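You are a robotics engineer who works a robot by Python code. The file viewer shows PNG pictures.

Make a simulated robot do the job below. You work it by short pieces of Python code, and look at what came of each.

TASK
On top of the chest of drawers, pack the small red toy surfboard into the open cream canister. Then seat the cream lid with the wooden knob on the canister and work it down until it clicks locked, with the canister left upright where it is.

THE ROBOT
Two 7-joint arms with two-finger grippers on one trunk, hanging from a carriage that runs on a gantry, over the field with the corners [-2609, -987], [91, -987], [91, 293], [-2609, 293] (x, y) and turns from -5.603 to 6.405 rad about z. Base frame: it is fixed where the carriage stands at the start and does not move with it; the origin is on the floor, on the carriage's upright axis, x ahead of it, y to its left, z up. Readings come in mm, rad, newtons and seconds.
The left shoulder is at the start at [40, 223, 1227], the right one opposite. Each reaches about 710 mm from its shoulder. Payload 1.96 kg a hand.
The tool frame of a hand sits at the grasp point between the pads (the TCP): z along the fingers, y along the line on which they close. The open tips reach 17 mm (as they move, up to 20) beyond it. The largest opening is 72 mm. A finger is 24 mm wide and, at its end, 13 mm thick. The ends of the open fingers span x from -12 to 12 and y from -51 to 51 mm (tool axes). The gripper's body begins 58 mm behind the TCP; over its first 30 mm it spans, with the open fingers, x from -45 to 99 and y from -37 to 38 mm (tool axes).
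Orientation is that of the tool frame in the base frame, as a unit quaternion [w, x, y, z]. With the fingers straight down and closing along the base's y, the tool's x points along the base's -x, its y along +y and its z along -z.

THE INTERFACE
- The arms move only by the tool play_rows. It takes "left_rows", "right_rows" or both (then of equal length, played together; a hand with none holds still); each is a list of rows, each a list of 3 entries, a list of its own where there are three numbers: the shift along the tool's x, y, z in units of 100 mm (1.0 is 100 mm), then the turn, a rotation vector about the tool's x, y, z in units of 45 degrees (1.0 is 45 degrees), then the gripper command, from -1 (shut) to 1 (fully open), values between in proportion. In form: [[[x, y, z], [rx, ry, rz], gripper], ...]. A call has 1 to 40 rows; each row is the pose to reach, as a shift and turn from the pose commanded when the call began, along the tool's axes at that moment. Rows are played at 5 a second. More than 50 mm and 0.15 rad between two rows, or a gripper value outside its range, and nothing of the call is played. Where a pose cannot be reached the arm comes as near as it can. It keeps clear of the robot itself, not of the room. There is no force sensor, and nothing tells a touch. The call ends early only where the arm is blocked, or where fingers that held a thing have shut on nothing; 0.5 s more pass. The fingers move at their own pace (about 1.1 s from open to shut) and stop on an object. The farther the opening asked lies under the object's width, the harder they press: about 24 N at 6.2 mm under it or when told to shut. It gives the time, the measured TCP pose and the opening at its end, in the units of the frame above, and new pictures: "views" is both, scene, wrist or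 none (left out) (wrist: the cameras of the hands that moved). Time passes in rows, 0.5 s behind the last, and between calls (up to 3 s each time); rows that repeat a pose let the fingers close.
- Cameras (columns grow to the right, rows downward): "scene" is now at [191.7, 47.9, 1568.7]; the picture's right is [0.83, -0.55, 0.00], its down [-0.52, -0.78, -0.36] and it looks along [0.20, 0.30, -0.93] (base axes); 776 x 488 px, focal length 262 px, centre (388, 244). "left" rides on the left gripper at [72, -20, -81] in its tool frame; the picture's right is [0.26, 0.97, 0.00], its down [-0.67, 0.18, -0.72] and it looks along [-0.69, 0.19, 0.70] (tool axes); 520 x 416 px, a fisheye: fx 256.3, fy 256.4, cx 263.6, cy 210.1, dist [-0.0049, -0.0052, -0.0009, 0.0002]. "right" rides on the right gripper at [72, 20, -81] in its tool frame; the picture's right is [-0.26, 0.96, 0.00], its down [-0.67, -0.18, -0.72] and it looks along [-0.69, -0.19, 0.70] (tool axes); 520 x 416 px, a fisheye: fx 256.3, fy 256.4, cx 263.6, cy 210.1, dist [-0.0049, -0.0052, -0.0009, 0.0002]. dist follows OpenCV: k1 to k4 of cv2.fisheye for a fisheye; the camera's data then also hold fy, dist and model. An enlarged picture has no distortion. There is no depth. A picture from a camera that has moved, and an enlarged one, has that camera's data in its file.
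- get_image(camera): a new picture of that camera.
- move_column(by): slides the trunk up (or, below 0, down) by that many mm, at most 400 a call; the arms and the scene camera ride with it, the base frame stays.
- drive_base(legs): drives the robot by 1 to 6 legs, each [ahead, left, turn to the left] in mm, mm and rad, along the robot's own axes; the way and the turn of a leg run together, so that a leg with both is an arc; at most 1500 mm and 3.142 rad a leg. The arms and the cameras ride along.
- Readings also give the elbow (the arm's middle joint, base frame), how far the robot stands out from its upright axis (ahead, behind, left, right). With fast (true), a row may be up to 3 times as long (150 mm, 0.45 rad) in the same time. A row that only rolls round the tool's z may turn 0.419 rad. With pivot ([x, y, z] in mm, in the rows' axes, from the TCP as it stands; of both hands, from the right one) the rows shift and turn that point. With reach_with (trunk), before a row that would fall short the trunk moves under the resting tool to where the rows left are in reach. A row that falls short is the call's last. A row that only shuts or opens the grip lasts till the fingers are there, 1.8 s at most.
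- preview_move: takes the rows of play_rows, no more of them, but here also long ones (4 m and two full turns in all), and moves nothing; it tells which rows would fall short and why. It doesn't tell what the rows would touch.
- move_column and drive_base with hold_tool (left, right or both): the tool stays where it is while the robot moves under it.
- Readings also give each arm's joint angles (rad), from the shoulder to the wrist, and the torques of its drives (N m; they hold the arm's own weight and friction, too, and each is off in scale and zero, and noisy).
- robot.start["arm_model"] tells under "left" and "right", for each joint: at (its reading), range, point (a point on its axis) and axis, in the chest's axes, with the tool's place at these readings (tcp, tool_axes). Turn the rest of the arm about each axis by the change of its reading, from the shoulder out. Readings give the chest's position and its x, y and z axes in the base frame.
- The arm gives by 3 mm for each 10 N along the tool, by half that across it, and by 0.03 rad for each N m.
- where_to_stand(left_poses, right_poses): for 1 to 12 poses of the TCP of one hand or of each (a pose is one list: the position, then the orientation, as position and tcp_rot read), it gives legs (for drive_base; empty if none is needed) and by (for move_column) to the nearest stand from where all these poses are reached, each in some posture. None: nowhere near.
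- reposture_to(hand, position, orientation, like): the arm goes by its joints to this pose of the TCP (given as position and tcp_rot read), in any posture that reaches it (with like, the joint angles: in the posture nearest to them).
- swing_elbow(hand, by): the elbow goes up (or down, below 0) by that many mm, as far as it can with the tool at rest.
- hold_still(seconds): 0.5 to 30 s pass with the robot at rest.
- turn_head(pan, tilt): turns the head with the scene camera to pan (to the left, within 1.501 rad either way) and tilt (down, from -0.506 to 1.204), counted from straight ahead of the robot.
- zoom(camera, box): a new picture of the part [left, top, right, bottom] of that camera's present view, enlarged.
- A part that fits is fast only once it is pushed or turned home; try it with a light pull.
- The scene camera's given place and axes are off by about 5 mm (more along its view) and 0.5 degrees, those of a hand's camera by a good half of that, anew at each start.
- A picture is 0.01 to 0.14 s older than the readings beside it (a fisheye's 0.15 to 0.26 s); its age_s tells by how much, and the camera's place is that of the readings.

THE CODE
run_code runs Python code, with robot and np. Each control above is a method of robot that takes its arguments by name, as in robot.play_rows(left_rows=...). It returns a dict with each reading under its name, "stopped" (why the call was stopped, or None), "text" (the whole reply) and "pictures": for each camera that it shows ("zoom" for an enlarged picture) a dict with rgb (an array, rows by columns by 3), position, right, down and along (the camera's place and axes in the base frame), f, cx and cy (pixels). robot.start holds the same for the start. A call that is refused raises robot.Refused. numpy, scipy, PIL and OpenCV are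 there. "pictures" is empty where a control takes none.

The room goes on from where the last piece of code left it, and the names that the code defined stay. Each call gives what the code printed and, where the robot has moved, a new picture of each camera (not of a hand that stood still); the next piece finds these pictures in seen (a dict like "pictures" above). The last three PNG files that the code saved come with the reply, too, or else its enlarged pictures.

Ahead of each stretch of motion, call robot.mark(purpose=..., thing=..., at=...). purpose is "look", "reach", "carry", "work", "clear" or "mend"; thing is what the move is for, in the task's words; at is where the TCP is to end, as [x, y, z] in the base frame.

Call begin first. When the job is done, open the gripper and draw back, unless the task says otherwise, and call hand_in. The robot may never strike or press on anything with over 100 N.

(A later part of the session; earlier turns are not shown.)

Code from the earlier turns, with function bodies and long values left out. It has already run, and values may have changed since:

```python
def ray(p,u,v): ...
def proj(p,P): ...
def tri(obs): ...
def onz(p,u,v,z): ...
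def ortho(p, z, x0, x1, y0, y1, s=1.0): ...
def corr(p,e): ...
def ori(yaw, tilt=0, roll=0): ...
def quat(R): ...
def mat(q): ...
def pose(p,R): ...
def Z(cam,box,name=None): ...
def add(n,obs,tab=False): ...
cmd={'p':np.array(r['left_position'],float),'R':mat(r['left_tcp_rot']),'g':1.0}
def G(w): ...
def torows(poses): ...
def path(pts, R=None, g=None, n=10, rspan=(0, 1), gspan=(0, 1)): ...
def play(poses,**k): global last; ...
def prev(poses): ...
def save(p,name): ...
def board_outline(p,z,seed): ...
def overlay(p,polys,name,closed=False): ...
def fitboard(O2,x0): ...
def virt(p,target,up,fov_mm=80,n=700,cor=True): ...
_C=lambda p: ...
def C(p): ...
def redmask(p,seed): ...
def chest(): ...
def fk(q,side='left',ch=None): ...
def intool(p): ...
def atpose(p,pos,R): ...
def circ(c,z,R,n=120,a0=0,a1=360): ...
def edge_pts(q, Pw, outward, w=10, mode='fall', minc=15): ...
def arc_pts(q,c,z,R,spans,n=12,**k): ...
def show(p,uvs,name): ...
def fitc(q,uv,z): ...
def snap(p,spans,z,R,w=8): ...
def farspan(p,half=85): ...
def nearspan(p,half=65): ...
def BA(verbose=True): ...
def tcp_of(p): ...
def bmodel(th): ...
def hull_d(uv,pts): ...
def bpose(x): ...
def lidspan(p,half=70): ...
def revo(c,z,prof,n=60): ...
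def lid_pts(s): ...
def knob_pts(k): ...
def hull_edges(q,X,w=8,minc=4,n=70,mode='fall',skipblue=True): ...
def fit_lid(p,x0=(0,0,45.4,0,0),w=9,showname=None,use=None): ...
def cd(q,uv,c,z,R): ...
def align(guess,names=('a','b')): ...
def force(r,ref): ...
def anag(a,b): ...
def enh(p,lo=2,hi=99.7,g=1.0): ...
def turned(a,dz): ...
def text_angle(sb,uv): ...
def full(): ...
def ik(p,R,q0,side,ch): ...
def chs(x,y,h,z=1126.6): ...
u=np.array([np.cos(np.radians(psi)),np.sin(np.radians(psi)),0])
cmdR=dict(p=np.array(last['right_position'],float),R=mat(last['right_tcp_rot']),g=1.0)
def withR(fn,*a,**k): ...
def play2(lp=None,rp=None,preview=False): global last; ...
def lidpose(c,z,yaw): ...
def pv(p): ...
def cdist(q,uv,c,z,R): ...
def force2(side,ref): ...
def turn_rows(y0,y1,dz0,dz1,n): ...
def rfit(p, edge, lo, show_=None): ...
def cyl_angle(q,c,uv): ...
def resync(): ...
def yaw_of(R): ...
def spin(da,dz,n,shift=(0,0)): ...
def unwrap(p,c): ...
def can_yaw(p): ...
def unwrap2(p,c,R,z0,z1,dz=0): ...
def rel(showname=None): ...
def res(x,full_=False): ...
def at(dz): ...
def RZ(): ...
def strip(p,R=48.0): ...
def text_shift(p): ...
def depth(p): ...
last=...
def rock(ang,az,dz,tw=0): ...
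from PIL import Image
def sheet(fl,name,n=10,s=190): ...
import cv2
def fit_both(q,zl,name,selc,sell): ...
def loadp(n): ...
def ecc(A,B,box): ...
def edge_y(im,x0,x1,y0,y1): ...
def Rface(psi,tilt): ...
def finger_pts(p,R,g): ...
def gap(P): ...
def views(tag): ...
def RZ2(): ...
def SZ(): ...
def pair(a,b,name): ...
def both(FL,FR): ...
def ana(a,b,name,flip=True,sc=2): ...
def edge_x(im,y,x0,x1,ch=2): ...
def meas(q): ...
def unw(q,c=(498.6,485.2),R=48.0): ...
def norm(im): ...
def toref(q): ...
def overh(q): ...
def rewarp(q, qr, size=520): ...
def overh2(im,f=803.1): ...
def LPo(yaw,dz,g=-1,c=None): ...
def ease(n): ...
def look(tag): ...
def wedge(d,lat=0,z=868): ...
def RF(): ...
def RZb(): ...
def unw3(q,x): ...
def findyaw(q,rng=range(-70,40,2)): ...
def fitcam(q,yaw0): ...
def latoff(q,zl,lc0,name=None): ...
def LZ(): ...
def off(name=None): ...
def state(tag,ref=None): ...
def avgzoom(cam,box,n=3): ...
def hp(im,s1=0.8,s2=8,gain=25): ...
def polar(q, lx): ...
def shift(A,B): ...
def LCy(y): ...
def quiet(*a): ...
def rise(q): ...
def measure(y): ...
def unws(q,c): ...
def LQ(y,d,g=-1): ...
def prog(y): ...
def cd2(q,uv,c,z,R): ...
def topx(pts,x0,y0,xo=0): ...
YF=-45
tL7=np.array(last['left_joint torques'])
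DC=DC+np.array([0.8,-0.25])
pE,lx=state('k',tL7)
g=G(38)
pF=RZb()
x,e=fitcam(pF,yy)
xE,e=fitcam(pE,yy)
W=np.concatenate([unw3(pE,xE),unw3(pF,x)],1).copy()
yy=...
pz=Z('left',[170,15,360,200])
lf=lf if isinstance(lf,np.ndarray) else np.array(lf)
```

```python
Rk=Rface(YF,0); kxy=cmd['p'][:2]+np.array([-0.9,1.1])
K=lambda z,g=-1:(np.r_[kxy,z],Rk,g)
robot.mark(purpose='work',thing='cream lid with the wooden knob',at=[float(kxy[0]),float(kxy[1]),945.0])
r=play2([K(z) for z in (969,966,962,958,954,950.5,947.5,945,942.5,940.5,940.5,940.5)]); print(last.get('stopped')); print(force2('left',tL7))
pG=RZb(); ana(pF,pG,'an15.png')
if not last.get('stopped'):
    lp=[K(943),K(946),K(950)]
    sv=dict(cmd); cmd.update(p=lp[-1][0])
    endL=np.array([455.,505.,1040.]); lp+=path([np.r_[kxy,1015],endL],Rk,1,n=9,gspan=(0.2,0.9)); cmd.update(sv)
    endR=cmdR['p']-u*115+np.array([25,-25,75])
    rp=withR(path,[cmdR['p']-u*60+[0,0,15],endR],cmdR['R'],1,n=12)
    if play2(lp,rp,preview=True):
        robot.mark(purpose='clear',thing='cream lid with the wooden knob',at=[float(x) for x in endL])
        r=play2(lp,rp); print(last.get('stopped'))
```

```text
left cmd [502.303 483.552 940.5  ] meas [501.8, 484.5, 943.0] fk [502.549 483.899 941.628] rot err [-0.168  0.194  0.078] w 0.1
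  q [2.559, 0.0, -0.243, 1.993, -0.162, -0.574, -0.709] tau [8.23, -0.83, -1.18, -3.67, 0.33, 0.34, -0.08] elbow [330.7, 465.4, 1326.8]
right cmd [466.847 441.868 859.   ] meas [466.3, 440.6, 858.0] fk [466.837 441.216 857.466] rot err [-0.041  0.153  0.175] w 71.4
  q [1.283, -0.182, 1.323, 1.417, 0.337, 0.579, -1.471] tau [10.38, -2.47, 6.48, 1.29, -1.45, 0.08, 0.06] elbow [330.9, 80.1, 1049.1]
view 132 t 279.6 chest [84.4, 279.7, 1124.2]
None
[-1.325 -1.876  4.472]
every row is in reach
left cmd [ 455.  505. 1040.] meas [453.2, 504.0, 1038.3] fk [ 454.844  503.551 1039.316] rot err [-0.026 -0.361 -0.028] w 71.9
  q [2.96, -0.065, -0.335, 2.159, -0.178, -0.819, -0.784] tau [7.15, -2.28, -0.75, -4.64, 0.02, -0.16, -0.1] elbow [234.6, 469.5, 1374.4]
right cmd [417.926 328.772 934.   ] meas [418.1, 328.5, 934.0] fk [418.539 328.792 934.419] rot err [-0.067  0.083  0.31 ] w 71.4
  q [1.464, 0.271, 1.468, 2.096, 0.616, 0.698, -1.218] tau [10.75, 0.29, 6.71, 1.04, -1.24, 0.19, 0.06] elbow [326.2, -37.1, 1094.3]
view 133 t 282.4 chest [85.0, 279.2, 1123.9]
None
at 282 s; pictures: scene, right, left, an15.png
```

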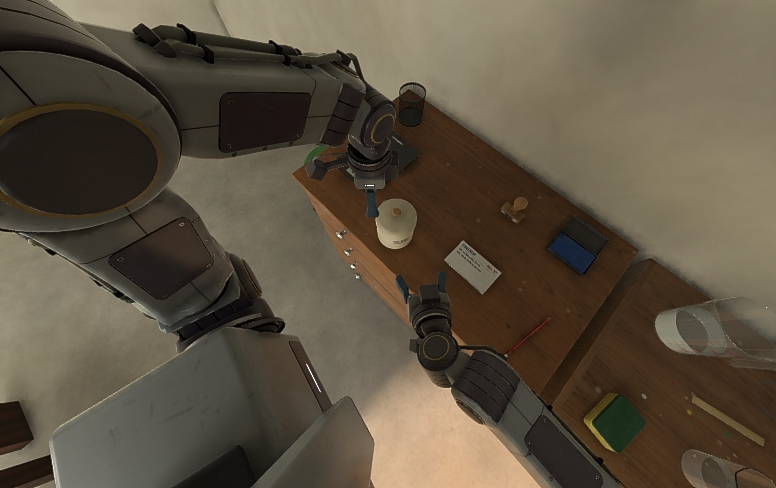

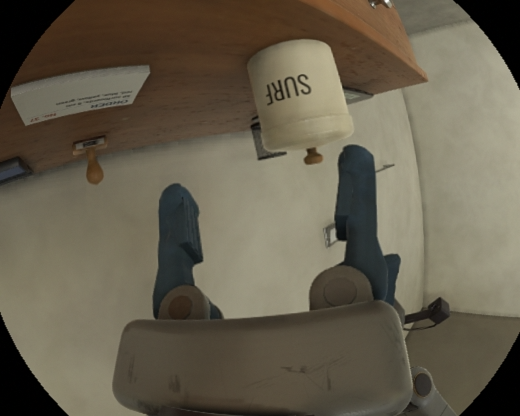

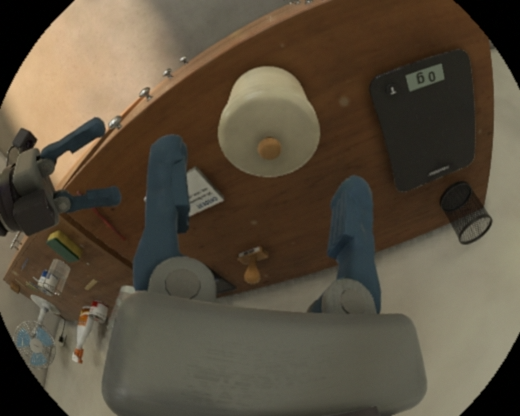

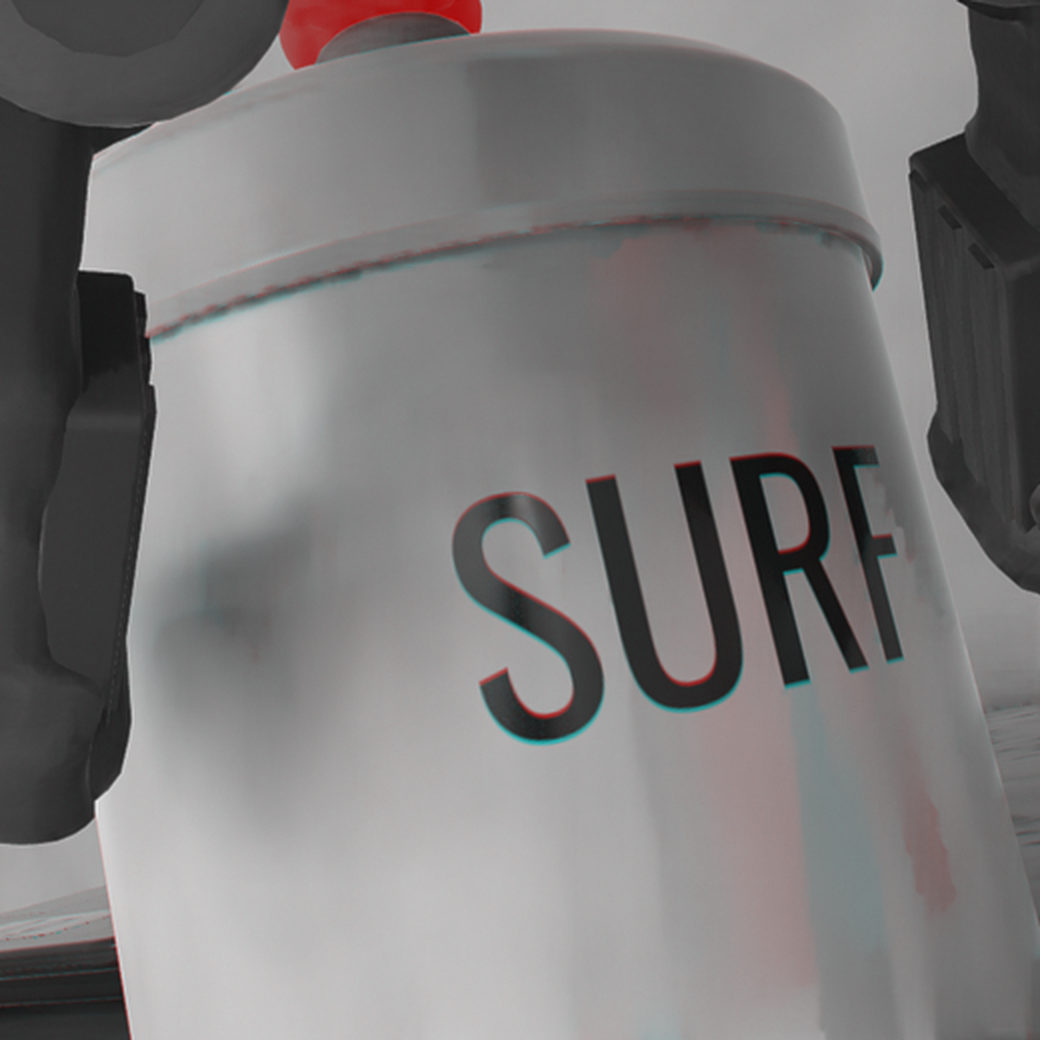

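```python
def topdown(q):
    X,Y=np.meshgrid(np.arange(1000,380,-1.0),np.arange(920,-250,-1.0),indexing='ij')
    uv=proj(q,np.stack([X,Y,np.full_like(X,800.3)],-1).reshape(-1,3)).reshape(*X.shape,2).astype(np.float32)
    return cv2.remap(q['rgb'],uv[...,0],uv[...,1],cv2.INTER_CUBIC)
def arr(d): return {k:(np.array(v) if isinstance(v,list) else v) for k,v in d.items()}
s_start=arr(robot.start['pictures']['scene']); s_now=arr(robot.get_image(camera='scene')['pictures']['scene'])
Image.fromarray(np.concatenate([topdown(s_start),topdown(s_now)],0)).save('end_cmp.png')
a=robot.zoom(camera='right',box=[230,25,370,175])['pictures']['zoom']; b=robot.zoom(camera='scene',box=[355,190,440,258])['pictures']['zoom']
W=Image.new('RGB',(520+776,520)); W.paste(Image.fromarray(a['rgb'][::-1,::-1]),(0,0)); W.paste(Image.fromarray(b['rgb']),(520,0)); W.save('end_can.png')
```

```text
at 282 s; pictures: end_cmp.png, end_can.png
```

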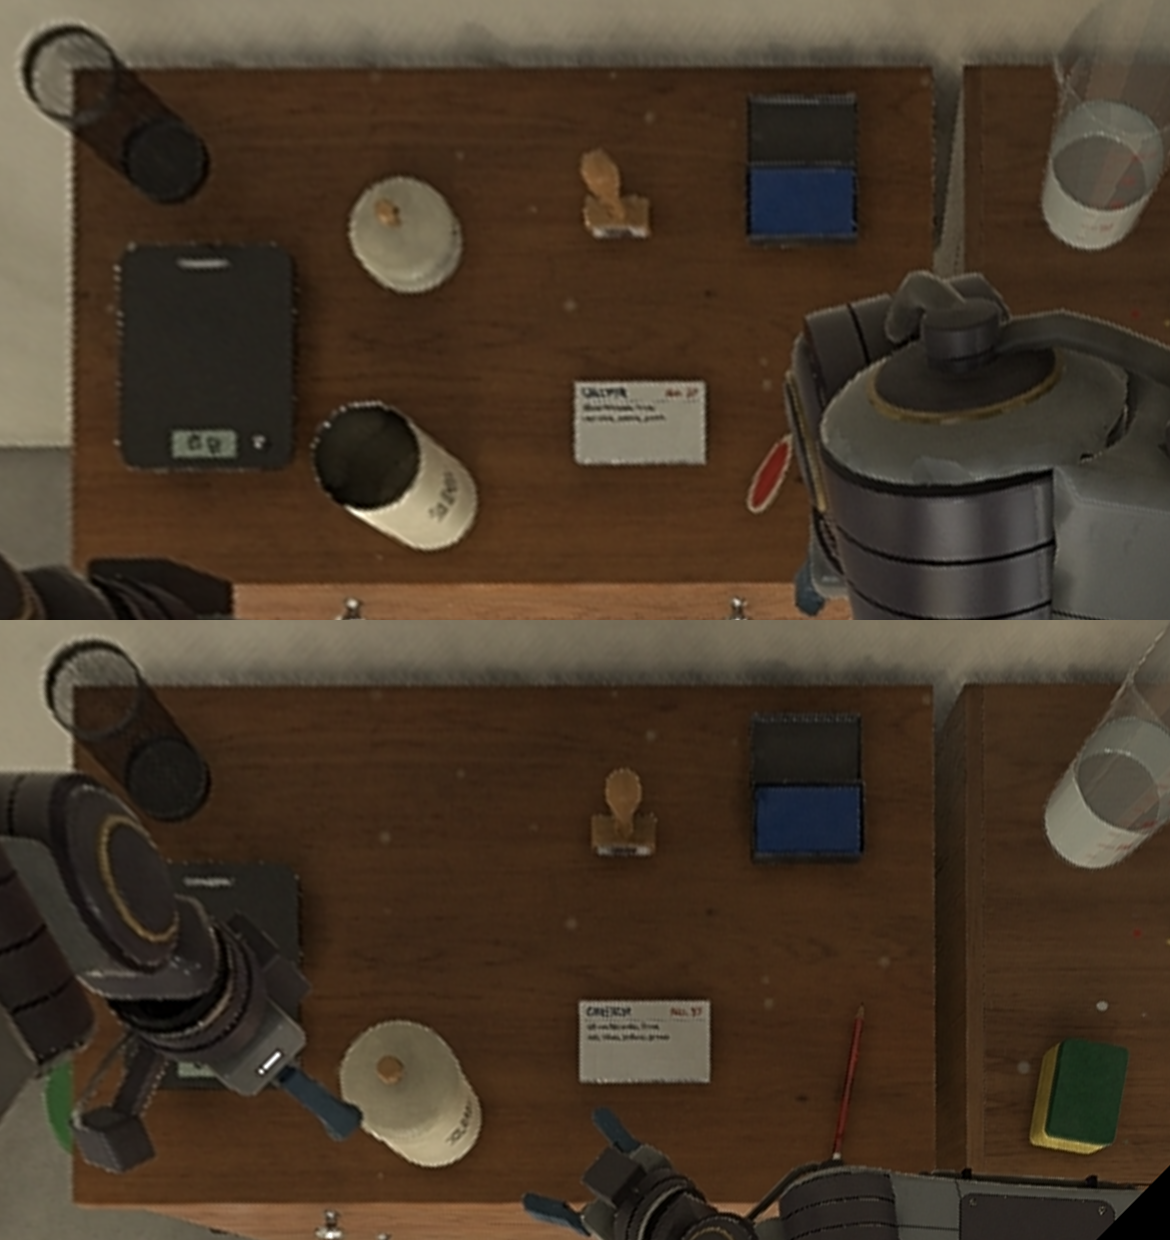

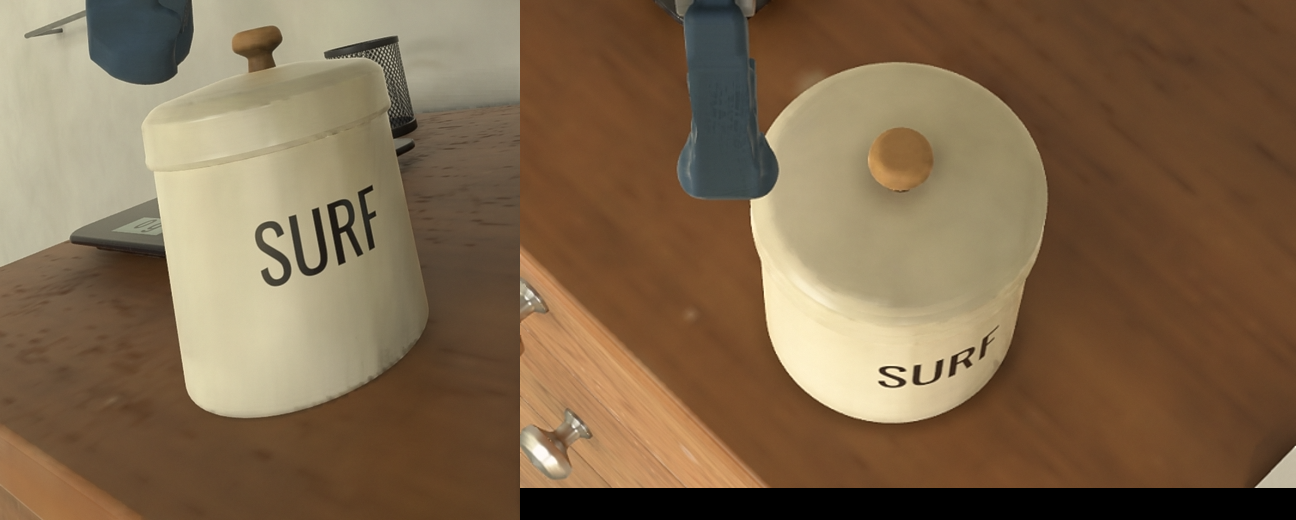

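Request:
hand_in()

```text
Handed in.
```

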